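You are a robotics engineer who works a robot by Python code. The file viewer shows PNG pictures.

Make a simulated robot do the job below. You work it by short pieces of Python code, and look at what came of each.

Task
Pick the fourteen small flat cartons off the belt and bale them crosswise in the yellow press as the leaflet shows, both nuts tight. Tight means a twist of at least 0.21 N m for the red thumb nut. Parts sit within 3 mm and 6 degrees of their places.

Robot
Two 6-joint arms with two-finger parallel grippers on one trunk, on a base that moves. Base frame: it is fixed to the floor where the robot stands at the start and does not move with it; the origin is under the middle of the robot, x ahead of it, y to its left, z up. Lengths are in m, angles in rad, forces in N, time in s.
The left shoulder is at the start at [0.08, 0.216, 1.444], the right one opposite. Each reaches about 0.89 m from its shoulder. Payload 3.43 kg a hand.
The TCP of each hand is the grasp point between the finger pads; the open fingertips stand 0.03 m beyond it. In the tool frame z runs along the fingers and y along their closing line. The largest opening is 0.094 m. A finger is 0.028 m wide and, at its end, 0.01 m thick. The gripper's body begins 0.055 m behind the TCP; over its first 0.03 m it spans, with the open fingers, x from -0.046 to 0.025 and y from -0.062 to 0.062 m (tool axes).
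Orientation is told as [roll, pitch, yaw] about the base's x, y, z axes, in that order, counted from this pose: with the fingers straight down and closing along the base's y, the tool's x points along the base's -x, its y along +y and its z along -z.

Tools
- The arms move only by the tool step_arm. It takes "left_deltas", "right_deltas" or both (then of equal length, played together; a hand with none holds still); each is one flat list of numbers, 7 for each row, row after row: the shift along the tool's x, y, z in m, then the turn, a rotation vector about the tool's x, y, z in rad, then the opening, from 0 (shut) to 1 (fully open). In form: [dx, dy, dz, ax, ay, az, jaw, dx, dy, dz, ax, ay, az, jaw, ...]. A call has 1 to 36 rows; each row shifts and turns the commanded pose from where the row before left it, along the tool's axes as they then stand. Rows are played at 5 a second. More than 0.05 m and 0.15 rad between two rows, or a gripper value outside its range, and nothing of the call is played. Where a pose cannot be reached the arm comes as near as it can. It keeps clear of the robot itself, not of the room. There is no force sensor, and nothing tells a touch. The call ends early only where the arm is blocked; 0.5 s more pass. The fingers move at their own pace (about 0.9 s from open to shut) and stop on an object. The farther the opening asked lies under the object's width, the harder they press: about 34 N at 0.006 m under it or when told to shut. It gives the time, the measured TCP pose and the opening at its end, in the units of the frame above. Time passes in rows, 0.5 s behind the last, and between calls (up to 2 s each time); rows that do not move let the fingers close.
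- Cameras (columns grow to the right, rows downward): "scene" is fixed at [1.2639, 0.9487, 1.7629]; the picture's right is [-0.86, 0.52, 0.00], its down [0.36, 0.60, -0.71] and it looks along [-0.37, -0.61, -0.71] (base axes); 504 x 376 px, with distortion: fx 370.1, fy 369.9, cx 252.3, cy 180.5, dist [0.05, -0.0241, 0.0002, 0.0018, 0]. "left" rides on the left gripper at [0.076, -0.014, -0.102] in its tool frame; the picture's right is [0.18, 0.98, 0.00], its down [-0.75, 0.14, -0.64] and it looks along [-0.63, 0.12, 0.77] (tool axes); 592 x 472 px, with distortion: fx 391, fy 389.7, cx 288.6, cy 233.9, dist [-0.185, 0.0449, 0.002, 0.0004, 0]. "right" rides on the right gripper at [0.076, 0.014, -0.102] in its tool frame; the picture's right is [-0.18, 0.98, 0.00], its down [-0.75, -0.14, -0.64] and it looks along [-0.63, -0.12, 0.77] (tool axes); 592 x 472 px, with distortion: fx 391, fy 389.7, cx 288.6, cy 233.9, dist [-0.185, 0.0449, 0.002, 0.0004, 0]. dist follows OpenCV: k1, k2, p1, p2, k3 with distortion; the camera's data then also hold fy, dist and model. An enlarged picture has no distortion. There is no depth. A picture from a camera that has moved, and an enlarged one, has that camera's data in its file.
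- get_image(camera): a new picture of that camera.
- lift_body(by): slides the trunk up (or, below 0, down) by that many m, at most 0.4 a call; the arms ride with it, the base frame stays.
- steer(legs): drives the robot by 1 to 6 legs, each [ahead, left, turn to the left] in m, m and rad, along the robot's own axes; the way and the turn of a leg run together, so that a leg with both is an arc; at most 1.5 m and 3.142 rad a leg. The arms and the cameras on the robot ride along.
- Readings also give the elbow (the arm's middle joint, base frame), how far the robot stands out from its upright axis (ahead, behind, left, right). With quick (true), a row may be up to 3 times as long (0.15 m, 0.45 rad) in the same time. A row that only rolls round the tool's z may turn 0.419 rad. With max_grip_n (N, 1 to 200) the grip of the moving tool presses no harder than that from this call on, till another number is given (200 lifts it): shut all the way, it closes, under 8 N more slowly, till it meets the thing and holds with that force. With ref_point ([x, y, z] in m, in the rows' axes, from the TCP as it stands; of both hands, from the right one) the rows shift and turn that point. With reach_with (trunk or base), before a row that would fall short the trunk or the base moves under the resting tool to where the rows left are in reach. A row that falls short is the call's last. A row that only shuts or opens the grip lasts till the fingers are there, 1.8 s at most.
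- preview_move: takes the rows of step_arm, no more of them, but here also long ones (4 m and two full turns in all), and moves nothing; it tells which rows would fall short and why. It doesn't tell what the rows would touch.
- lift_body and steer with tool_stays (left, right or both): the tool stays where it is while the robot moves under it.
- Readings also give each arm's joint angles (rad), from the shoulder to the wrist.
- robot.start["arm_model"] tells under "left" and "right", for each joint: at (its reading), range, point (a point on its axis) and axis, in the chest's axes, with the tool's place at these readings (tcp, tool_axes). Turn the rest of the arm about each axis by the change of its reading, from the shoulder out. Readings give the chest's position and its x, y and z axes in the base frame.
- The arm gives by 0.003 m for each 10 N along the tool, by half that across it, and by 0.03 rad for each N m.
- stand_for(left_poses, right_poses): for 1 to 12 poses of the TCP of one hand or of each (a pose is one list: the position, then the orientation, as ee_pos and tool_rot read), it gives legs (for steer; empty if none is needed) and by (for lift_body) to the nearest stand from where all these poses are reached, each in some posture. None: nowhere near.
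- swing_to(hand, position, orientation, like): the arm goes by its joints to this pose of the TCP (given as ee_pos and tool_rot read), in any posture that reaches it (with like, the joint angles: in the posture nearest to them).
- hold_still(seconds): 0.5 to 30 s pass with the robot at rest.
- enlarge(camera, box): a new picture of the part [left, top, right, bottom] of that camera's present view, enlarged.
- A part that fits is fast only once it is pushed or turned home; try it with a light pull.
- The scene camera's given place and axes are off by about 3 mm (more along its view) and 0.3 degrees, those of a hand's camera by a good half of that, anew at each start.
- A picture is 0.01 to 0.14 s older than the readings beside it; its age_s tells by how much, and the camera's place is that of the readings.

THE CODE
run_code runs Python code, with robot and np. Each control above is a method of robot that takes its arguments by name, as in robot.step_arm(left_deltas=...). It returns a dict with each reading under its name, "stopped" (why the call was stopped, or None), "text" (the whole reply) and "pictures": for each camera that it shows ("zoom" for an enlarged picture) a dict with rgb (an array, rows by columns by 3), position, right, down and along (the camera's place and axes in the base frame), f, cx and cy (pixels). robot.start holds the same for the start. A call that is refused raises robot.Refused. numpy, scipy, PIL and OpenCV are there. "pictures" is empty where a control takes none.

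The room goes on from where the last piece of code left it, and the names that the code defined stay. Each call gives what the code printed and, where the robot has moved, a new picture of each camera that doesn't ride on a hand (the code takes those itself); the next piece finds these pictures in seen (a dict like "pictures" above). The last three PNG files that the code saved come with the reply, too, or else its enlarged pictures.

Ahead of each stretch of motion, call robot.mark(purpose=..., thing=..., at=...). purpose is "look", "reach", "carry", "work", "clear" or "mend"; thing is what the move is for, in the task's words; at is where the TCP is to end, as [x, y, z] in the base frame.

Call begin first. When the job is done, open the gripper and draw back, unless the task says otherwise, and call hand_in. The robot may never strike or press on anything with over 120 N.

Request:
begin()

```text
The code runs in /workdir/runs/start0.
time_s: 0.0
left_ee_pos: [0.4343, 0.4553, 0.9978]
left_tool_rot: [0.003, -0.002, 0.0]
left_gripper_width: 0.094
left_joint angles: [0.595, 0.248, 0.0, 1.765, 0.0, -2.011, -0.595]
left_elbow: [0.1834, 0.2843, 1.1017]
right_ee_pos: [0.5604, 0.0122, 0.9994]
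right_tool_rot: [-0.001, 0.0, -0.001]
right_gripper_width: 0.094
right_joint angles: [-0.443, 0.536, 0.0, 1.321, 0.0, -1.857, 0.443]
right_elbow: [0.276, -0.1232, 1.1513]
trunk travel left (down, up): [-0.775, 0.065]
robot x, y, heading: [-0.0008, -0.0011, 0.003]
stands out: [0.612, 0.332, 0.518, 0.309]
chest position: [0.0003, -0.0004, 1.4441]
chest axes: [[1.0, 0.0, -0.0002], [0.0, 1.0, -0.0001], [0.0002, 0.0001, 1.0]]
at 0 s; pictures: scene
```

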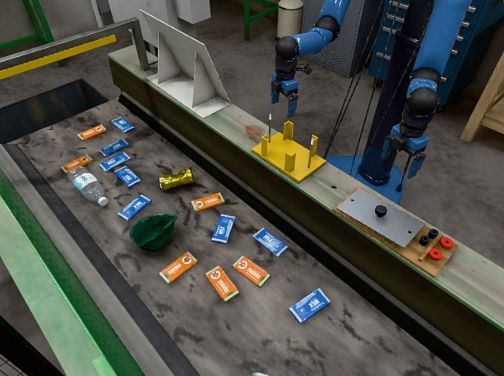

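```python
import numpy as np, cv2
from PIL import Image
print({k:v for k,v in robot.start.items() if k not in('pictures',)})
def save(p,name):
    Image.fromarray(p['rgb']).save(name)
for i,box in enumerate([[230,90,350,190],[325,180,465,285],[130,0,250,120]]):
    r=robot.enlarge(camera='scene',box=box)
    print(r['text'])
    p=r['pictures']['zoom']
    print({k:v for k,v in p.items() if k!='rgb'},p['rgb'].shape)
    save(p,f'z{i}.png')
```

```text
{'stopped': None, 'text': 'time_s: 0.0\nleft_ee_pos: [0.4343, 0.4553, 0.9978]\nleft_tool_rot: [0.003, -0.002, 0.0]\nleft_gripper_width: 0.094\nleft_joint angles: [0.595, 0.248, 0.0, 1.765, 0.0, -2.011, -0.595]\nleft_elbow: [0.1834, 0.2843, 1.1017]\nright_ee_pos: [0.5604, 0.0122, 0.9994]\nright_tool_rot: [-0.001, 0.0, -0.001]\nright_gripper_width: 0.094\nright_joint angles: [-0.443, 0.536, 0.0, 1.321, 0.0, -1.857, 0.443]\nright_elbow: [0.276, -0.1232, 1.1513]\ntrunk travel left (down, up): [-0.775, 0.065]\nrobot x, y, heading: [-0.0008, -0.0011, 0.003]\nstands out: [0.612, 0.332, 0.518, 0.309]\nchest position: [0.0003, -0.0004, 1.4441]\nchest axes: [[1.0, 0.0, -0.0002], [0.0, 1.0, -0.0001], [0.0002, 0.0001, 1.0]]', 'time_s': 0.0, 'left_ee_pos': [0.4343, 0.4553, 0.9978], 'left_tool_rot': [0.003, -0.002, 0.0], 'left_gripper_width': 0.094, 'left_joint angles': [0.595, 0.248, 0.0, 1.765, 0.0, -2.011, -0.595], 'left_elbow': [0.1834, 0.2843, 1.1017], 'right_ee_pos': [0.5604, 0.0122, 0.9994], 'right_tool_rot': [-0.001, 0.0, -0.001], 'right_gripper_width': 0.094, 'right_joint angles': [-0.443, 0.536, 0.0, 1.321, 0.0, -1.857, 0.443], 'right_elbow': [0.276, -0.1232, 1.1513], 'trunk travel left (down, up)': [-0.775, 0.065], 'robot x, y, heading': [-0.0008, -0.0011, 0.003], 'stands out': [0.612, 0.332, 0.518, 0.309], 'chest position':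 [0.0003, -0.0004, 1.4441], 'chest axes': [[1.0, 0.0, -0.0002], [0.0, 1.0, -0.0001], [0.0002, 0.0001, 1.0]], 'arm_model': {'left': {'at': [0.59516, 0.24853, 0.0, 1.7647, 0.0, -2.0101, -0.59498], 'range': [[-1.8675, 1.8675], [-1.15192, 2.16421], [0.0, 0.0], [0.03491, 2.56563], [-2.86234, 2.86234], [-2.00713, 2.00713], [-3.00197, 3.00197]], 'point': [[0.0796, 0.2155, 0.1021], [0.0797, 0.2155, 0.0002], [0.1018, 0.2305, -0.1051], [0.1833, 0.2856, -0.3419], [0.2724, 0.346, -0.3318], [0.434, 0.4553, -0.2394], [0.4342, 0.4555, -0.3094]], 'axis': [[-0.0002, -0.0001, 1.0], [0.5606, -0.8281, 0.0], [0.0, 0.0, 0.0], [0.5606, -0.8281, 0.0], [-0.7483, -0.5066, -0.4283], [0.5606, -0.8281, 0.0], [-0.0028, -0.0019, 1.0]], 'slides': [False, False, False, False, False, False, False], 'tcp': [0.4346, 0.4557, -0.4444], 'tool_axes': [[-1.0, -0.0001, -0.0028], [-0.0001, 1.0, 0.0019], [0.0028, 0.0019, -1.0]]}, 'right': {'at': [-0.44349, 0.53599, 0.0, 1.32052, 0.0, -1.85668, 0.44366], 'range': [[-1.8675, 1.8675], [-1.15192, 2.16421], [0.0, 0.0], [0.03491, 2.56563], [-2.86234, 2.86234], [-2.00713, 2.00713], [-3.00197, 3.00197]], 'point': [[0.0796, -0.2158, 0.1021], [0.0797, -0.2158, 0.0002], [0.1298, -0.1919, -0.0933], [0.2757, -0.1226, -0.2924], [0.3732, -0.0763, -0.2993], [0.5603, 0.0126, -0.2383], [0.5603, 0.0126, -0.3083]], 'axis': [[0.0002, 0.0001, -1.0], [0.4291, -0.9032, 0.0], [0.0, 0.0, 0.0], [0.4291, -0.9032, 0.0], [0.8665, 0.4117, 0.2822], [0.4291, -0.9032, 0.0001], [0.0002, 0.0, -1.0]], 'slides': [False, False, False, False, False, False, False], 'tcp': [0.5603, 0.0126, -0.4433], 'tool_axes': [[-1.0, 0.0001, -0.0002], [0.0001, 1.0, 0.0], [0.0002, 0.0, -1.0]]}}}
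3.77 times; it has an f, cx and cy of its own
{'position': array([1.2639, 0.9487, 1.7629]), 'right': array([-0.8563,  0.5165,  0.    ]), 'down': array([ 0.3642,  0.6038, -0.7091]), 'along': array([-0.3662, -0.6072, -0.7051]), 'f': 1394.8, 'cx': 110.7, 'cy': 340.3, 'age_s': 0.092} (376, 504, 3)
3.61 times; it has an f, cx and cy of its own
{'position': array([1.2639, 0.9487, 1.7629]), 'right': array([-0.8563,  0.5165,  0.    ]), 'down': array([ 0.3642,  0.6038, -0.7091]), 'along': array([-0.3662, -0.6072, -0.7051]), 'f': 1334.3, 'cx': -255.3, 'cy': 1.7, 'age_s': 0.092} (376, 504, 3)
3.18 times; it has an f, cx and cy of its own
{'position': array([1.2639, 0.9487, 1.7629]), 'right': array([-0.8563,  0.5165,  0.    ]), 'down': array([ 0.3642,  0.6038, -0.7091]), 'along': array([-0.3662, -0.6072, -0.7051]), 'f': 1175.1, 'cx': 448.9, 'cy': 567.5, 'age_s': 0.092} (376, 504, 3)
at 0 s; pictures: z0.png, z1.png, z2.png
```

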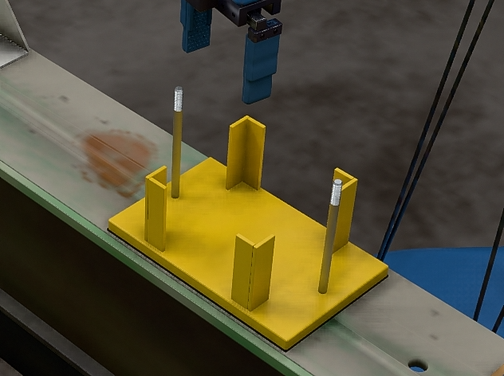

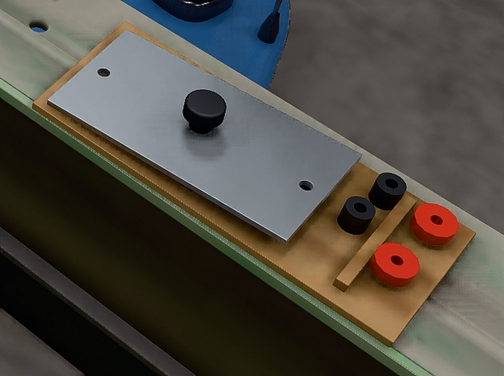

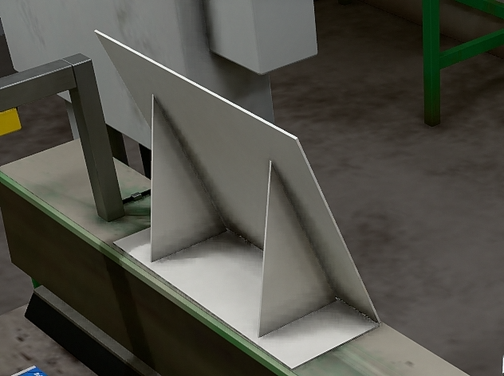

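```python
P={}
for c in ['left','right','scene']:
    r=robot.get_image(camera=c)
    p=r['pictures'][c]; P[c]=p
    print(c,{k:v for k,v in p.items() if k!='rgb'},p['rgb'].shape)
    if c!='scene': save(p,f'{c}.png')
Image.fromarray(P['scene']['rgb']).resize((1512,1128),Image.LANCZOS).save('scene3.png')
```

```text
left {'position': array([0.3575, 0.4419, 1.1015]), 'right': array([-0.1841,  0.9829,  0.0016]), 'down': array([0.7523, 0.1398, 0.6438]), 'along': array([ 0.6326,  0.1197, -0.7652]), 'f': 391.0, 'cx': 288.6, 'cy': 233.9, 'fy': 389.7, 'dist': array([-0.185 ,  0.0449,  0.002 ,  0.0004,  0.    ]), 'model': 'radial', 'age_s': 0.048} (472, 592, 3)
right {'position': array([0.4848, 0.0265, 1.1006]), 'right': array([ 0.1839,  0.983 , -0.    ]), 'down': array([ 0.7544, -0.1411,  0.6411]), 'along': array([ 0.6302, -0.1179, -0.7674]), 'f': 391.0, 'cx': 288.6, 'cy': 233.9, 'fy': 389.7, 'dist': array([-0.185 ,  0.0449,  0.002 ,  0.0004,  0.    ]), 'model': 'radial', 'age_s': 0.036} (472, 592, 3)
scene {'position': array([1.2639, 0.9487, 1.7629]), 'right': array([-0.8563,  0.5165,  0.    ]), 'down': array([ 0.3642,  0.6038, -0.7091]), 'along': array([-0.3662, -0.6072, -0.7051]), 'f': 370.1, 'cx': 252.3, 'cy': 180.5, 'fy': 369.9, 'dist': array([ 0.05  , -0.0241,  0.0002,  0.0018,  0.    ]), 'model': 'radial', 'age_s': 0.092} (376, 504, 3)
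at 0 s; pictures: left.png, right.png, scene3.png
```

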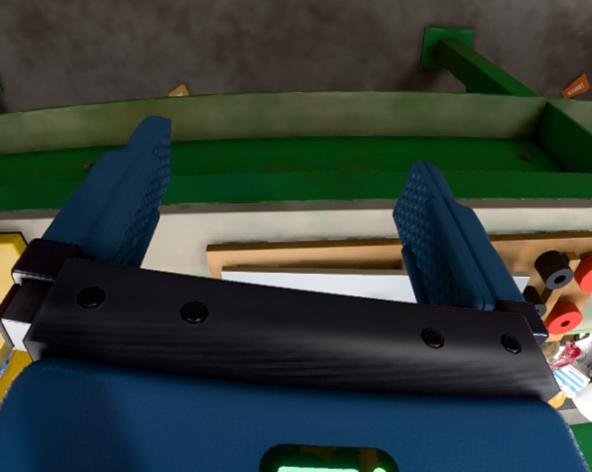

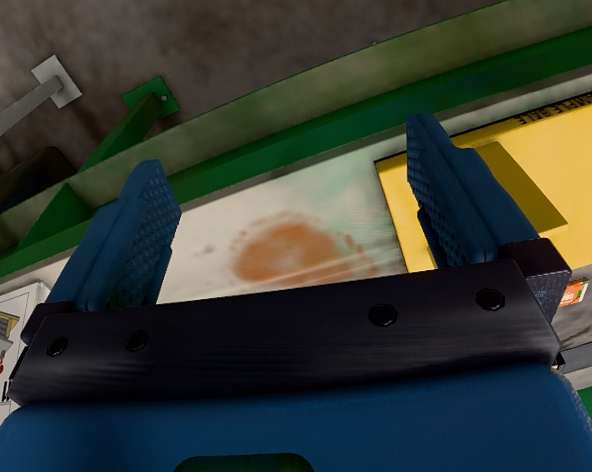

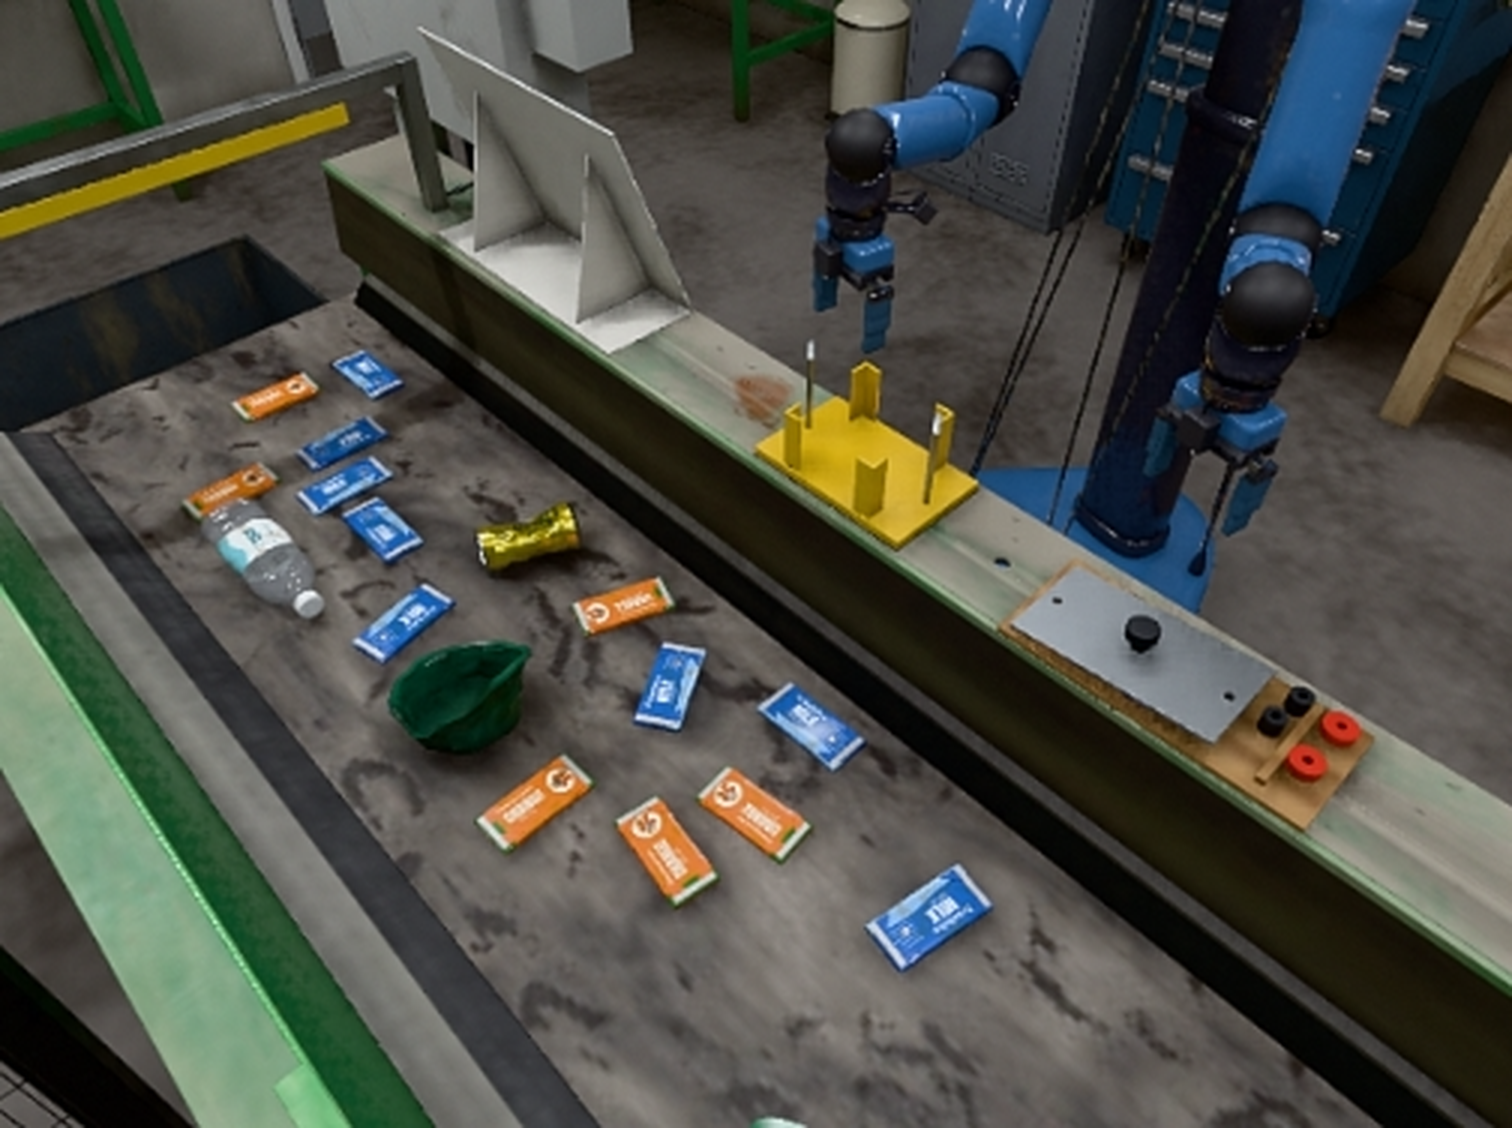

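```python
from scipy.spatial.transform import Rotation as Rot
from scipy.optimize import least_squares
def camK(p):
    return np.array([[p['f'],0,p['cx']],[0,p.get('fy',p['f']),p['cy']],[0,0,1.]])
def camD(p):
    return np.array(p.get('dist',np.zeros(5)),float)
def camR(p):
    M=np.array([p['right'],p['down'],p['along']],float).T
    U,S,Vt=np.linalg.svd(M); return U@Vt
def ray(p,uv):
    uv=np.array(uv,float).reshape(-1,1,2)
    xy=cv2.undistortPointsIter(uv,camK(p),camD(p),None,None,(cv2.TERM_CRITERIA_COUNT|cv2.TERM_CRITERIA_EPS,60,1e-10)).reshape(-1,2)
    d=np.c_[xy,np.ones(len(xy))]@camR(p).T
    d/=np.linalg.norm(d,axis=1,keepdims=True)
    return d if len(d)>1 else d[0]
def proj(p,X):
    X=np.array(X,float); one=X.ndim==1
    Xc=(X.reshape(-1,3)-np.array(p['position']))@camR(p)
    uv,_=cv2.projectPoints(Xc.reshape(-1,1,3),np.zeros(3),np.zeros(3),camK(p),camD(p))
    uv=uv.reshape(-1,2)
    return uv[0] if one else uv
def onz(p,uv,z):
    d=ray(p,uv); o=np.array(p['position'])
    if d.ndim==1: return o+d*(z-o[2])/d[2]
    return o+d*((z-o[2])/d[:,2])[:,None]
def tri(obs):
    A=np.zeros((3,3));b=np.zeros(3)
    for p,uv in obs:
        d=ray(p,uv);M=np.eye(3)-np.outer(d,d);A+=M;b+=M@np.array(p['position'])
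    X=np.linalg.solve(A,b)
    return X,[np.round(proj(p,X)-np.array(uv),1) for p,uv in obs]
np.set_printoptions(precision=4,suppress=True,linewidth=160)
def zoom(cam,box,name=None):
    p=robot.enlarge(camera=cam,box=[int(b) for b in box])['pictures']['zoom']
    if name: save(p,name)
    return p
Z0=zoom('scene',[230,90,350,190]); Z1=zoom('scene',[325,180,465,285]); Z2=zoom('scene',[130,0,250,120])
print(tri([(Z0,(212,157)),(P['right'],(377,164))]))
print(tri([(Z1,(126,22)),(P['left'],(208,246))]))
print(tri([(Z1,(132,32)),(P['left'],(222,272))]))
print(tri([(Z1,(389,184)),(P['left'],(559,279))]))
print(tri([(Z1,(399,261)),(P['left'],(565,323))]))
print(tri([(Z2,(379,322)),(P['right'],(40,284))]))
```

```text
(array([0.6011, 0.052 , 0.9136]), [array([3.8, 1.6]), array([-4.6,  5.7])])
(array([0.5409, 0.4163, 0.9078]), [array([4.2, 3.9]), array([-7.2,  2.2])])
(array([0.5526, 0.4308, 0.9171]), [array([1.8, 1.6]), array([-2.9,  0.9])])
(array([0.5052, 0.6634, 0.9302]), [array([ 1.3, -0. ]), array([-1.3,  0.2])])
(array([0.5548, 0.7136, 0.9266]), [array([-1., -0.]), array([ 0.8, -0.1])])
(array([ 0.6642, -0.2179,  0.9053]), [array([1.7, 4.2]), array([-5.5,  4.8])])
at 0 s; pictures: 008_zoom.png, 009_zoom.png, 010_zoom.png
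```

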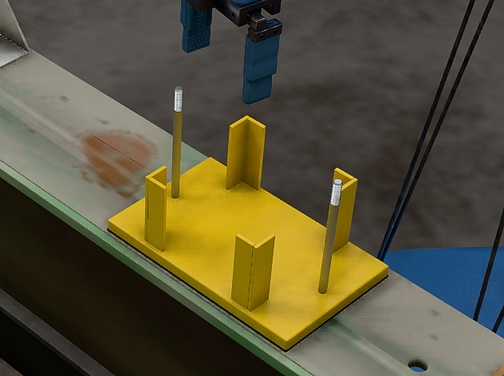

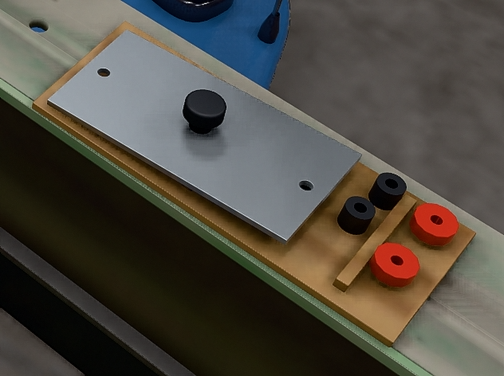

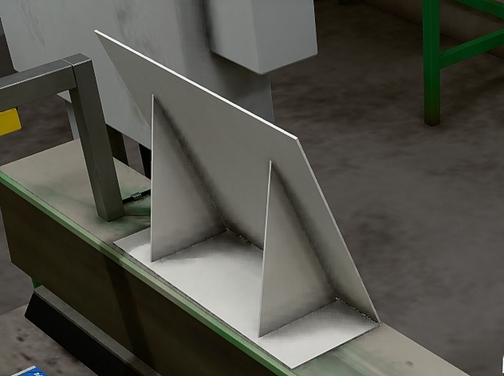

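```python
zl=0.90
print('leaflet foot',onz(Z2,[(379,323),(293,367),(113,243)],zl))
print('press top',onz(Z0,[(212,157),(109,219),(286,338),(388,266)],0.914))
print('posts',onz(Z0,[(176,196),(323,291),(246,188),(154,249),(251,309)],0.914))
print('tray',onz(Z1,[(126,22),(33,105),(391,339),(475,232)],0.908))
print('lid',onz(Z1,[(132,32),(48,101),(286,240),(360,155),(103,72),(306,185)],0.917))
# leaflet top corner: assume it lies in the vertical plane through the foot side
a=onz(Z2,(379,323),zl); b=onz(Z2,(293,367),zl)
u=(b-a)/np.linalg.norm(b-a); n=np.cross(u,[0,0,1])
def onplane(p,uv,a,n):
    d=ray(p,uv);o=np.array(p['position']); return o+d*((a-o)@n)/(d@n)
t=onplane(Z2,(298,137),a,n); print(u,t, onz(Z2,(96,31),t[2]))
# rod tops
for base,top in [((176,196),(179,89)),((323,291),(338,181))]:
    B=onz(Z0,base,0.914); n2=np.array(Z0['position'])-B; n2[2]=0
    print(B,onplane(Z0,top,B,n2))
for base,top in [((251,309),(256,246))]:
    B=onz(Z0,base,0.914); n2=np.array(Z0['position'])-B; n2[2]=0
    print(B,onplane(Z0,top,B,n2))
for i,box in enumerate([[50,105,170,195],[100,160,240,265],[150,215,340,330]]):
    zoom('scene',box,f'z{i}.png')
```

```text
leaflet foot [[ 0.6587 -0.233   0.9   ]
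 [ 0.7989 -0.2017  0.9   ]
 [ 0.8877 -0.6127  0.9   ]]
press top [[0.6032 0.0483 0.914 ]
 [0.7403 0.0775 0.914 ]
 [0.6918 0.2936 0.914 ]
 [0.5568 0.266  0.914 ]]
posts [[0.6673 0.0814 0.914 ]
 [0.628  0.2622 0.914 ]
 [0.6025 0.1061 0.914 ]
 [0.727  0.1359 0.914 ]
 [0.6967 0.2481 0.914 ]]
tray [[0.541  0.4108 0.908 ]
 [0.6756 0.4438 0.908 ]
 [0.5979 0.7511 0.908 ]
 [0.4663 0.7211 0.908 ]]
lid [[0.5525 0.4285 0.917 ]
 [0.6682 0.4522 0.917 ]
 [0.6043 0.6539 0.917 ]
 [0.4904 0.6264 0.917 ]
 [0.6066 0.4512 0.917 ]
 [0.5509 0.6251 0.917 ]]
[0.976  0.2176 0.    ] [ 0.759  -0.2106  1.1859] [ 0.8473 -0.6218  1.1859]
[0.6673 0.0814 0.914 ] [0.6684 0.0806 1.0372]
[0.628  0.2622 0.914 ] [0.6286 0.2616 1.0385]
[0.6967 0.2481 0.914 ] [0.6974 0.2475 0.9874]
at 0 s; pictures: z0.png, z1.png, z2.png
```

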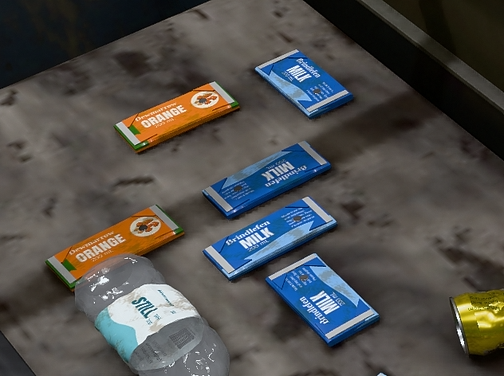

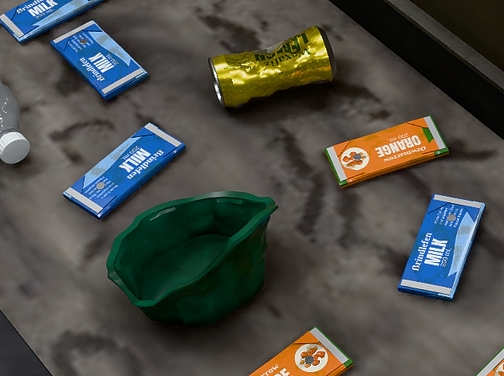

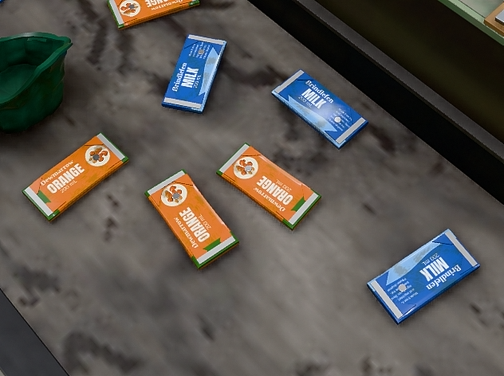

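```python
A=zoom('right',[492,240,592,320],'z0.png')
B=zoom('left',[452,220,592,430],'z1.png')
C=zoom('right',[0,270,120,440],'z2.png')
for z in [0.70,0.75,0.8]:
    print(z,onz(P['right'],(575,293),z),onz(P['scene'],[(208,202),(270,242),(310,305),(78,165),(92,132),(123,124),(178,267)],z))
```

```text
0.7 [1.0359 0.4294 0.7   ] [[ 0.9184  0.0458  0.7   ]
 [ 0.8161  0.3256  0.7   ]
 [ 0.8387  0.5814  0.7   ]
 [ 1.2938 -0.426   0.7   ]
 [ 1.1855 -0.6262  0.7   ]
 [ 1.0436 -0.6145  0.7   ]
 [ 1.1295  0.2526  0.7   ]]
0.75 [0.9672 0.3791 0.75  ] [[ 0.9347  0.0883  0.75  ]
 [ 0.8372  0.3549  0.75  ]
 [ 0.8587  0.5987  0.75  ]
 [ 1.2924 -0.3613  0.75  ]
 [ 1.1892 -0.5522  0.75  ]
 [ 1.054  -0.541   0.75  ]
 [ 1.1359  0.2854  0.75  ]]
0.8 [0.8984 0.3288 0.8   ] [[ 0.9509  0.1308  0.8   ]
 [ 0.8583  0.3842  0.8   ]
 [ 0.8787  0.6159  0.8   ]
 [ 1.2909 -0.2967  0.8   ]
 [ 1.1929 -0.4781  0.8   ]
 [ 1.0644 -0.4675  0.8   ]
 [ 1.1422  0.3181  0.8   ]]
at 0 s; pictures: z0.png, z1.png, z2.png
```

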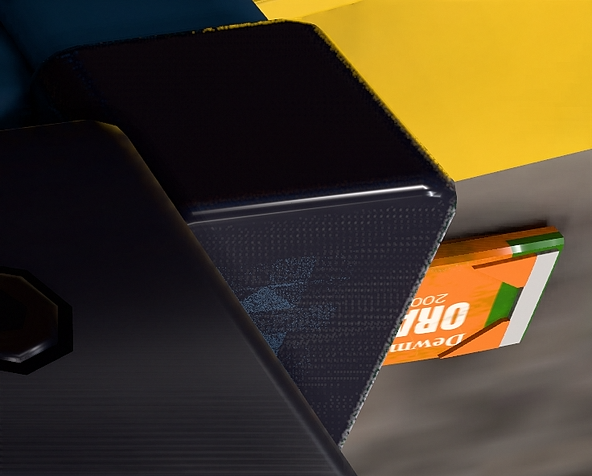

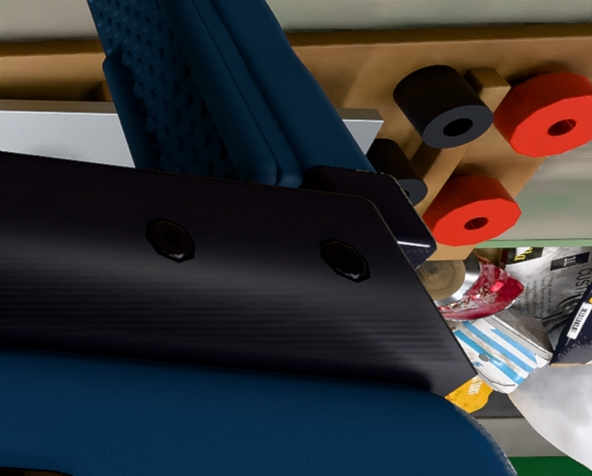

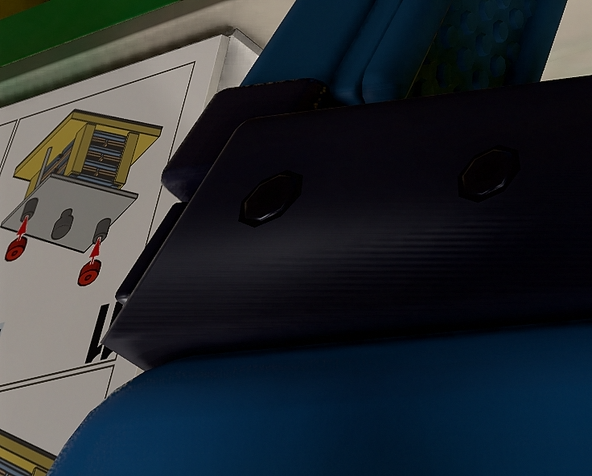

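```python
Zc=zoom('scene',[150,215,340,330],'z0.png')
print(tri([(Zc,(321,194)),(A,(561,250))]))
print(tri([(Zc,(292,226)),(A,(521,344))]))
# arm model
AM=robot.start['arm_model']
def rotm(ax,a): return Rot.from_rotvec(np.array(ax,float)/ (np.linalg.norm(ax) or 1)*a).as_matrix()
def fk(hand,q,pts=False):
    m=AM[hand]; R=np.eye(3); t=np.zeros(3); Ps=[]
    for i in range(7):
        pt=np.array(m['point'][i]); Ps.append(R@pt+t)
        if np.linalg.norm(m['axis'][i])<0.5: continue
        Ri=rotm(m['axis'][i],q[i]-m['at'][i])
        t=R@(pt-Ri@pt)+t; R=R@Ri
    pos=R@np.array(m['tcp'])+t; Rt=R@np.array(m['tool_axes']).T
    return (pos,Rt,Ps) if pts else (pos,Rt)
R0=np.diag([-1.,1,-1])
def rpy2R(r): return Rot.from_euler('xyz',r).as_matrix()@R0
def R2rpy(R): return Rot.from_matrix(R@R0.T).as_euler('xyz')
IDX=[0,1,3,4,5,6]
def ik(hand,pos,R,q0,chest=None):
    # chest: (x,y,heading,z)
    if chest is None: chest=(0,0,0,1.444)
    Rc=rotm([0,0,1],chest[2]); pc=np.array([chest[0],chest[1],chest[3]])
    pl=Rc.T@(np.array(pos)-pc); Rl=Rc.T@R
    rg=np.array(AM[hand]['range'])[IDX]
    def f(x):
        q=np.zeros(7); q[IDX]=x; p,Rt=fk(hand,q)
        return np.r_[p-pl,0.3*Rot.from_matrix(Rt@Rl.T).as_rotvec()]
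    x0=np.clip(np.array(q0)[IDX],rg[:,0]+1e-3,rg[:,1]-1e-3)
    s=least_squares(f,x0,bounds=(rg[:,0],rg[:,1]))
    q=np.zeros(7); q[IDX]=s.x
    return q,np.linalg.norm(s.fun)
for h in ['left','right']:
    m=AM[h]; p=np.array(m['point']); print(np.linalg.norm(p[3]-p[1]),np.linalg.norm(p[5]-p[3]),np.linalg.norm(np.array(m['tcp'])-p[5]))
```

```text
(array([0.9231, 0.4251, 0.7446]), [array([-31.3, -10.1]), array([130. , -84.3])])
(array([0.9728, 0.4361, 0.7383]), [array([-33.9, -12.6]), array([127.9, -84. ])])
0.36425180850614863 0.31961669230501716 0.2050012682887596
0.3643034449466543 0.31969205495288744 0.20500000000000002
at 0 s; pictures: z0.png
```

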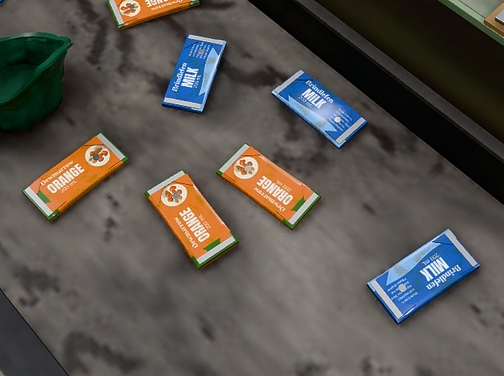

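```python
print(tri([(Zc,(238,240)),(A,(561,250))]))
print(tri([(Zc,(198,264)),(A,(521,344))]))
print(tri([(Zc,(49,214)),(A,(561,250))]))
print(tri([(Zc,(23,190)),(A,(521,344))]))
```

```text
(array([1.002 , 0.439 , 0.7089]), [array([0.1, 0. ]), array([-0.3,  0.2])])
(array([1.0546, 0.4427, 0.7081]), [array([1.8, 0.7]), array([-5.4,  4.2])])
(array([1.1034, 0.3915, 0.7261]), [array([91.2, 27.9]), array([-214.1,  240.4])])
(array([1.1213, 0.3703, 0.7534]), [array([92.4, 32.7]), array([-208.3,  247.6])])
at 0 s; pictures: none, as the robot has not moved
```

```python
from scipy.spatial.transform import Slerp
S=dict(robot.start)
def upd(r):
    global S
    S.update({k:v for k,v in r.items() if k not in('pictures','text')})
    if r.get('stopped'): print('STOPPED:',r['stopped'])
    return r
def pose(h): return np.array(S[h+'_ee_pos']),rpy2R(S[h+'_tool_rot'])
def chest():
    c=S['chest position']; ax=S['chest axes'][0]
    return (c[0],c[1],np.arctan2(ax[1],ax[0]),c[2])
CAMT={'left':dict(pos=[0.076,-0.014,-0.102],right=[0.18,0.98,0],down=[-0.75,0.14,-0.64],along=[-0.63,0.12,0.77]),
      'right':dict(pos=[0.076,0.014,-0.102],right=[-0.18,0.98,0],down=[-0.75,-0.14,-0.64],along=[-0.63,-0.12,0.77])}
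for h in CAMT:
    p0,Rr=pose(h); c=P[h]
    CAMT[h]=dict(pos=Rr.T@(c['position']-p0),right=Rr.T@c['right'],down=Rr.T@c['down'],along=Rr.T@c['along'])
    print(h,CAMT[h])
def vcam(h,pos,R):
    c=CAMT[h]; d={k:P[h][k] for k in('f','fy','cx','cy','dist')}
    d.update(position=pos+R@c['pos'],right=R@c['right'],down=R@c['down'],along=R@c['along']); return d
LF=np.array([[0.6587,-0.233,0.9],[0.747,-0.644,0.9],[0.8473,-0.6218,1.186],[0.759,-0.2106,1.186]])
for pos,rpy in [((0.45,-0.16,1.2),(0,-0.75,-0.6)),((0.44,-0.16,1.18),(0,-0.8,-0.55)),((0.42,-0.18,1.17),(0,-0.8,-0.5)),((0.42,-0.14,1.16),(0,-0.8,-0.58))]:
    R=rpy2R(rpy); print(pos,rpy,np.round(proj(vcam('right',np.array(pos),R),LF)).tolist(),ik('right',pos,R,S['right_joint angles']))
```

```text
left {'pos': array([ 0.0766, -0.0131, -0.1039]), 'right': array([0.1841, 0.9829, 0.001 ]), 'down': array([-0.7536,  0.1417, -0.6419]), 'along': array([-0.6311,  0.1174,  0.7668])}
right {'pos': array([ 0.0756,  0.0141, -0.1012]), 'right': array([-0.1829,  0.9832, -0.001 ]), 'down': array([-0.7545, -0.141 , -0.641 ]), 'along': array([-0.6303, -0.1165,  0.7675])}
(0.45, -0.16, 1.2) (0, -0.75, -0.6) [[334.0, -36.0], [183.0, 122.0], [247.0, 271.0], [449.0, 229.0]] (array([-0.483 ,  0.1347,  0.    ,  2.4464, -0.7429, -2.0071,  0.5522]), np.float64(0.011890397708380471))
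(0.44, -0.16, 1.18) (0, -0.8, -0.55) [[330.0, -30.0], [168.0, 118.0], [234.0, 268.0], [438.0, 236.0]] (array([-0.5135,  0.0546,  0.    ,  2.4739, -0.7406, -1.9494,  0.5716]), np.float64(2.119816762704026e-10))
(0.42, -0.18, 1.17) (0, -0.8, -0.5) [[347.0, -19.0], [168.0, 122.0], [233.0, 274.0], [447.0, 244.0]] (array([-0.4657, -0.0552,  0.    ,  2.5562, -0.6707, -1.8913,  0.5441]), np.float64(1.3603859434709373e-06))
(0.42, -0.14, 1.16) (0, -0.8, -0.58) [[334.0, 0.0], [182.0, 133.0], [246.0, 277.0], [438.0, 255.0]] (array([-0.6233, -0.001 ,  0.    ,  2.4512, -0.8057, -1.9527,  0.6958]), np.float64(3.1754830544482606e-08))
at 0 s; pictures: none, as the robot has not moved
```

```python
free=np.array([(0,0),(592,0),(592,230),(540,230),(480,145),(440,108),(403,108),(403,200),(425,262),(165,295),(188,210),(165,152),(130,155),(85,215),(30,295),(0,295)],np.float32)
def vis(pos,R):
    c=vcam('right',pos,R); pts=[]
    for a in np.linspace(0.02,0.98,6):
        for b in np.linspace(0.03,0.97,5):
            pts.append((1-b)*((1-a)*LF[0]+a*LF[1])+b*((1-a)*LF[3]+a*LF[2]))
    uv=proj(c,np.array(pts))
    return np.array([cv2.pointPolygonTest(free,(float(u),float(v)),True) for u,v in uv])
q0=np.array(S['right_joint angles']); rg=np.array(AM['right']['range'])[IDX]
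nL=np.array([-0.917,-0.204,0.34]); cL=LF.mean(0); p0,Rr0=pose('right')
def f(x):
    q=np.zeros(7);q[IDX]=x;p,R=fk('right',q);p=p+[0,0,1.444]
    v=vis(p,R); c=vcam('right',p,R); d=c['position']-cL; cs=d@nL/np.linalg.norm(d)
    return np.r_[np.minimum(v-6,0)*0.05,(x-q0[IDX])*0.1,(p-p0)*0.5,10*min(cs-0.55,0),10*min(p[2]-1.08,0)]
qs,_=ik('right',(0.42,-0.14,1.16),rpy2R((0,-0.8,-0.58)),q0)
s=least_squares(f,np.clip(qs[IDX],rg[:,0]+0.07,rg[:,1]-0.07),bounds=(rg[:,0]+0.05,rg[:,1]-0.05),diff_step=1e-3)
q=np.zeros(7);q[IDX]=s.x;pl,Rl=fk('right',q);pl=pl+[0,0,1.444]
print(q,pl,R2rpy(Rl),vis(pl,Rl).min(),np.round(proj(vcam('right',pl,Rl),LF)))
c=vcam('right',pl,Rl); d=c['position']-cL; print(np.linalg.norm(d),d@nL/np.linalg.norm(d))
```

```text
[-0.6269 -0.0018  0.      2.425  -0.7837 -1.9198  0.6665] [ 0.4266 -0.1323  1.1539] [-0.0376 -0.8012 -0.4971] 5.954110166614335 [[319.   8.]
 [162. 133.]
 [222. 280.]
 [413. 265.]]
0.5797109740420799 0.6203407437989903
at 0 s; pictures: none, as the robot has not moved
```

```python
JAW={'left':1.0,'right':1.0}
def dense(p0,Ra,j0,wps,v=0.042,w=0.13,blend=0.04):
    # wps: dicts with p,R,j (each optional), v, w, b (blend radius at this point)
    K=[dict(p=np.array(p0,float),R=Ra,j=j0)]
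    for x in wps:
        K.append(dict(p=np.array(x.get('p',K[-1]['p']),float),R=x.get('R',K[-1]['R']),j=x.get('j',K[-1]['j']),v=x.get('v',v),w=x.get('w',w),b=x.get('b',blend)))
    n=len(K)-1; L=[np.linalg.norm(K[i+1]['p']-K[i]['p']) for i in range(n)]
    rv=[Rot.from_matrix(K[i]['R'].T@K[i+1]['R']).as_rotvec() for i in range(n)]
    for i,x in enumerate(wps):
        if 'rv' in x: rv[i]=np.array(x['rv'],float)
    fr=[[0,0] for _ in range(n)]
    for i in range(1,n):
        b=K[i]['b']
        if L[i-1]>1e-6 and L[i]>1e-6 and b>0:
            fr[i-1][1]=min(b/L[i-1],0.5 if i>1 else 0.9); fr[i][0]=min(b/L[i],0.5 if i<n-1 else 0.9)
    out=[]
    for i in range(n):
        a,bb=K[i],K[i+1]
        for t in np.linspace(0,1,61)[(1 if i else 0):]:
            p=a['p']+t*(bb['p']-a['p'])
            if fr[i][0]>0 and t<fr[i][0]:
                A_=a['p']+fr[i-1][1]*(K[i-1]['p']-a['p']); C_=a['p']+fr[i][0]*(bb['p']-a['p']); s=0.5+0.5*t/fr[i][0]
                p=(1-s)**2*A_+2*s*(1-s)*a['p']+s*s*C_
            elif fr[i][1]>0 and t>1-fr[i][1]:
                A_=bb['p']+fr[i][1]*(a['p']-bb['p']); C_=bb['p']+fr[i+1][0]*(K[i+2]['p']-bb['p']); s=0.5*(t-(1-fr[i][1]))/fr[i][1]
                p=(1-s)**2*A_+2*s*(1-s)*bb['p']+s*s*C_
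            out.append((p,a['R']@Rot.from_rotvec(rv[i]*t).as_matrix(),a['j']+t*(bb['j']-a['j']),bb['v'],bb['w']))
    return out
def timed(D,acc=0.45,nmin=1):
    # time per dense step in rows, with eased ends and eased changes of speed
    n=len(D); dp=np.array([np.linalg.norm(D[i+1][0]-D[i][0]) for i in range(n-1)])
    da=np.array([Rot.from_matrix(D[i][1].T@D[i+1][1]).magnitude() for i in range(n-1)])
    dj=np.array([abs(D[i+1][2]-D[i][2]) for i in range(n-1)])
    ds=np.maximum.reduce([dp/0.045,da/0.14,dj/0.25,np.full(n-1,1e-6)])
    tm=np.maximum.reduce([dp/np.array([d[3] for d in D[1:]]),da/np.array([d[4] for d in D[1:]]),dj/0.25,np.full(n-1,1e-6)])
    vm=ds/tm; vv=np.r_[0.05,np.minimum(vm[:-1],vm[1:]),0.05]
    for i in range(1,n): vv[i]=min(vv[i],np.sqrt(vv[i-1]**2+2*acc*ds[i-1]))
    for i in range(n-2,-1,-1): vv[i]=min(vv[i],np.sqrt(vv[i+1]**2+2*acc*ds[i]))
    T=np.r_[0,np.cumsum(ds/((vv[:-1]+vv[1:])/2))]
    N=max(int(np.ceil(T[-1])),nmin); out=[]
    for t in np.linspace(0,T[-1],N+1)[1:]:
        i=min(np.searchsorted(T,t,side='right')-1,n-2); s=(t-T[i])/(T[i+1]-T[i])
        R=D[i][1]@Rot.from_rotvec(s*Rot.from_matrix(D[i][1].T@D[i+1][1]).as_rotvec()).as_matrix()
        out.append((D[i][0]+s*(D[i+1][0]-D[i][0]),R,D[i][2]+s*(D[i+1][2]-D[i][2])))
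    return out
def torows(p0,Ra,poses):
    rows=[];p,R=p0,Ra
    for pn,Rn,j in poses:
        rows.append(list(R.T@(pn-p))+list(Rot.from_matrix(R.T@Rn).as_rotvec())+[float(np.clip(j,0,1))]); p,R=pn,Rn
    return rows
def plan(h,wps,start=None,nmin=1,**kw):
    p0,Ra=start if start is not None else pose(h)
    return timed(dense(p0,Ra,JAW[h],wps,**kw),nmin=nmin)
def check(h,poses,q=None,ch=None,verbose=True):
    q=np.array(S[h+'_joint angles']) if q is None else q; ch=ch or chest(); worst=0;Q=[]
    for p,R,j in poses:
        q,e=ik(h,p,R,q,ch); worst=max(worst,e);Q.append(q)
    Q=np.array(Q)
    if verbose: print(h,'rows',len(poses),'ik err %.4f'%worst,'qmin',Q.min(0).round(2),'qmax',Q.max(0).round(2))
    return worst,Q
def flat(rows): return [float(x) for r in rows for x in r]
def show(h):
    print(h,'t',S['time_s'],'pos',S[h+'_ee_pos'],'rot',S[h+'_tool_rot'],'w',S[h+'_gripper_width'],'q',S[h+'_joint angles'])
def play(left=None,right=None,start=None,**kw):
    R_={}
    for h,ps in(('left',left),('right',right)):
        if ps is not None:
            p0,Ra=(start or {}).get(h) or pose(h); R_[h]=torows(p0,Ra,ps)
    N=max(len(x) for x in R_.values())
    for h in R_:
        R_[h]+= [[0]*6+[R_[h][-1][6]]]*(N-len(R_[h]))
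    for a in range(0,N,36):
        r=upd(robot.step_arm(**{h+'_deltas':flat(R_[h][a:a+36]) for h in R_},**kw))
        for h in R_: JAW[h]=R_[h][min(a+36,N)-1][6]
        if r['stopped']: print(r['text']); break
    for h,ps in(('left',left),('right',right)):
        if ps is not None:
            p,R=pose(h); show(h); print('  err mm',((p-ps[-1][0])*1000).round(1),'rot',Rot.from_matrix(R@ps[-1][1].T).as_rotvec().round(3))
    return r
def pic(cam,name=None):
    p=robot.get_image(camera=cam)['pictures'][cam]
    if name: save(p,name)
    return p
ps=plan('right',[dict(p=pl,R=Rl)])
e,Q=check('right',ps)
print(robot.preview_move(right_deltas=flat(torows(*pose('right'),ps)))['text'])
if e<0.003:
    robot.mark(purpose='look',thing='leaflet',at=[float(x) for x in pl])
    r=play(right=ps); print(r['text']); print(r['pictures'].keys())
    PL=pic('right','r.png')
```

```text
right rows 10 ik err 0.0000 qmin [-0.63 -0.    0.    1.38 -0.78 -1.96  0.46] qmax [-0.45  0.51  0.    2.42 -0.02 -1.87  0.67]
every row is in reach
right t 2.4 pos [0.4262, -0.1324, 1.1559] rot [-0.026, -0.801, -0.505] w 0.094 q [-0.628, 0.002, 0.0, 2.433, -0.78, -1.925, 0.665]
  err mm [-0.4 -0.1  2. ] rot [ 0.007 -0.004  0.   ]
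time_s: 2.4
left_ee_pos: [0.4344, 0.4553, 0.9975]
left_tool_rot: [0.003, -0.002, 0.0]
left_gripper_width: 0.094
left_joint angles: [0.595, 0.25, 0.0, 1.763, 0.0, -2.009, -0.595]
left_elbow: [0.1834, 0.2843, 1.1017]
right_ee_pos: [0.4262, -0.1324, 1.1559]
right_tool_rot: [-0.026, -0.801, -0.505]
right_gripper_width: 0.094
right_joint angles: [-0.628, 0.002, 0.0, 2.433, -0.78, -1.925, 0.665]
right_elbow: [0.1118, -0.1935, 1.0835]
right joints allow a turn about the tool's z of: [2.269, -3.665]
trunk travel left (down, up): [-0.775, 0.065]
robot x, y, heading: [-0.0008, -0.0011, 0.003]
stands out: [0.489, 0.332, 0.518, 0.313]
chest position: [0.0001, -0.0005, 1.4441]
chest axes: [[1.0, 0.0, -0.0001], [0.0, 1.0, 0.0], [0.0001, 0.0, 1.0]]
dict_keys([])
at 2 s; pictures: scene, r.png
```

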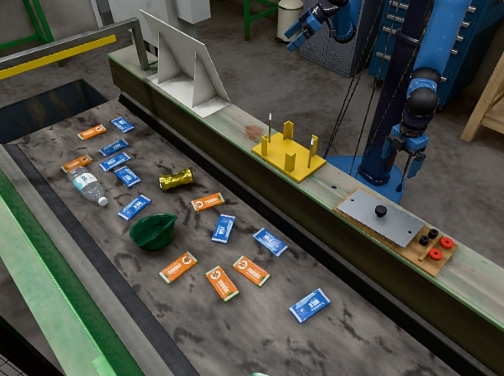

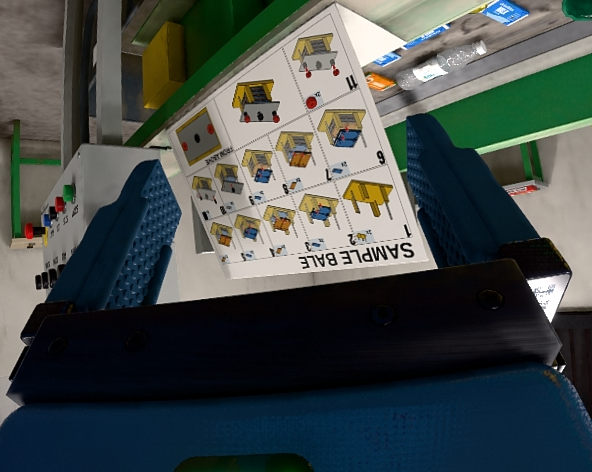

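```python
tiles=[]
for y in range(0,290,60):
    for x in range(155,440,75):
        tiles.append(zoom('right',[x,y,x+99,y+79]))
def mosaic(tiles,origin,ex,ey,W,H,res):
    gx,gy=np.meshgrid(np.arange(W)*res,np.arange(H)*res)
    X=origin+gx[...,None]*ex+gy[...,None]*ey
    acc=np.zeros((H,W,3));ws=np.zeros((H,W))
    for t in tiles:
        Xc=(X-np.array(t['position']))@camR(t); x=Xc[...,0]/Xc[...,2]; y=Xc[...,1]/Xc[...,2]
        k=camD(t); r2=x*x+y*y; rad=1+k[0]*r2+k[1]*r2*r2
        xd=x*rad+2*k[2]*x*y+k[3]*(r2+2*x*x); yd=y*rad+k[2]*(r2+2*y*y)+2*k[3]*x*y
        u=(xd*t['f']+t['cx']).astype(np.float32); v=(yd*t.get('fy',t['f'])+t['cy']).astype(np.float32)
        h,w=t['rgb'].shape[:2]
        wt=np.clip(np.minimum(np.minimum(u,w-1-u),np.minimum(v,h-1-v)),0,None)**2*(Xc[...,2]>0)
        acc+=cv2.remap(t['rgb'],u,v,cv2.INTER_CUBIC)*wt[...,None]; ws+=wt
    return (acc/np.maximum(ws,1e-9)[...,None]).clip(0,255).astype(np.uint8)
ex=LF[2]-LF[3]; ex/=np.linalg.norm(ex); ey=LF[0]-LF[3]; ey-=ex*(ex@ey); ey/=np.linalg.norm(ey)
M=mosaic(tiles,LF[3]-0.02*ex-0.015*ey,ex,ey,2300,1680,0.0002)
Image.fromarray(M).save('leaf_full.png')
Image.fromarray(M).resize((1533,1120),Image.LANCZOS).save('leaf.png')
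import os; os.remove('leaf_full.png')
```

```text
at 2 s; pictures: leaf.png
```

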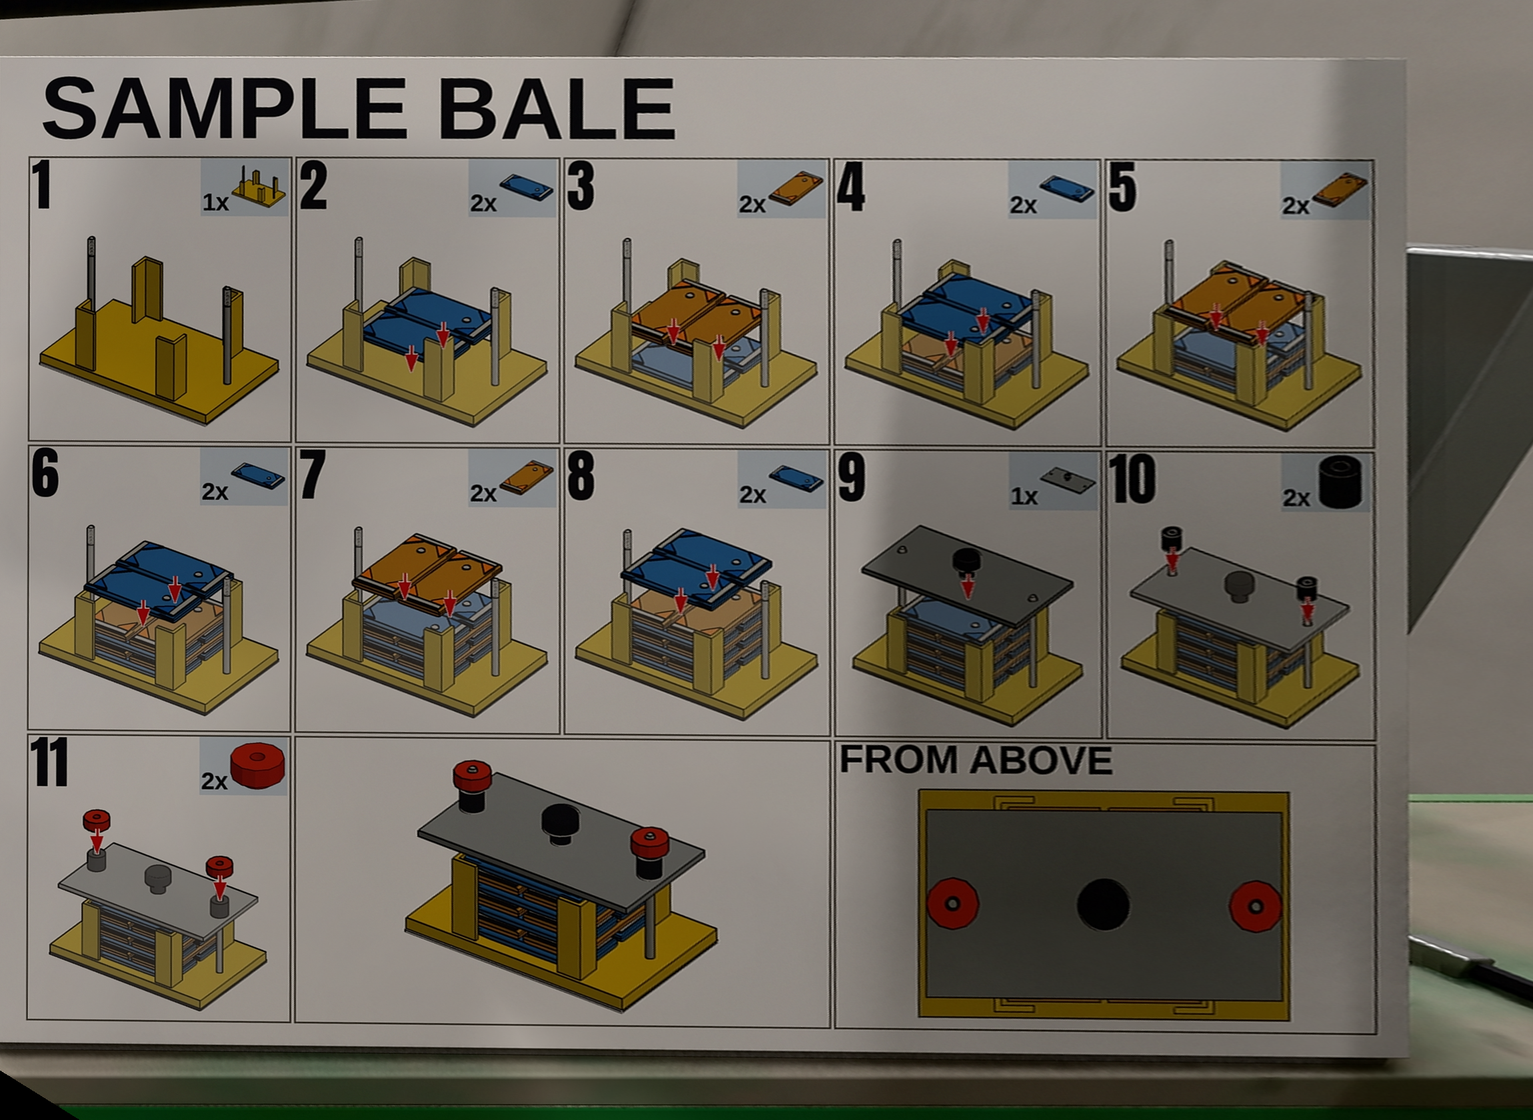

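```python
def crop(box,name,s):
    b=[int(x*1.5) for x in box]; im=Image.fromarray((M.astype(float)*1.5).clip(0,255).astype(np.uint8)).crop(b); im.resize((int(im.width*s),int(im.height*s)),Image.BICUBIC).save(name)
crop([290,155,835,445],'a.png',1.9); crop([290,445,835,738],'b.png',1.9); crop([390,738,1380,1035],'c.png',1.2)
```

```text
at 2 s; pictures: a.png, b.png, c.png
```

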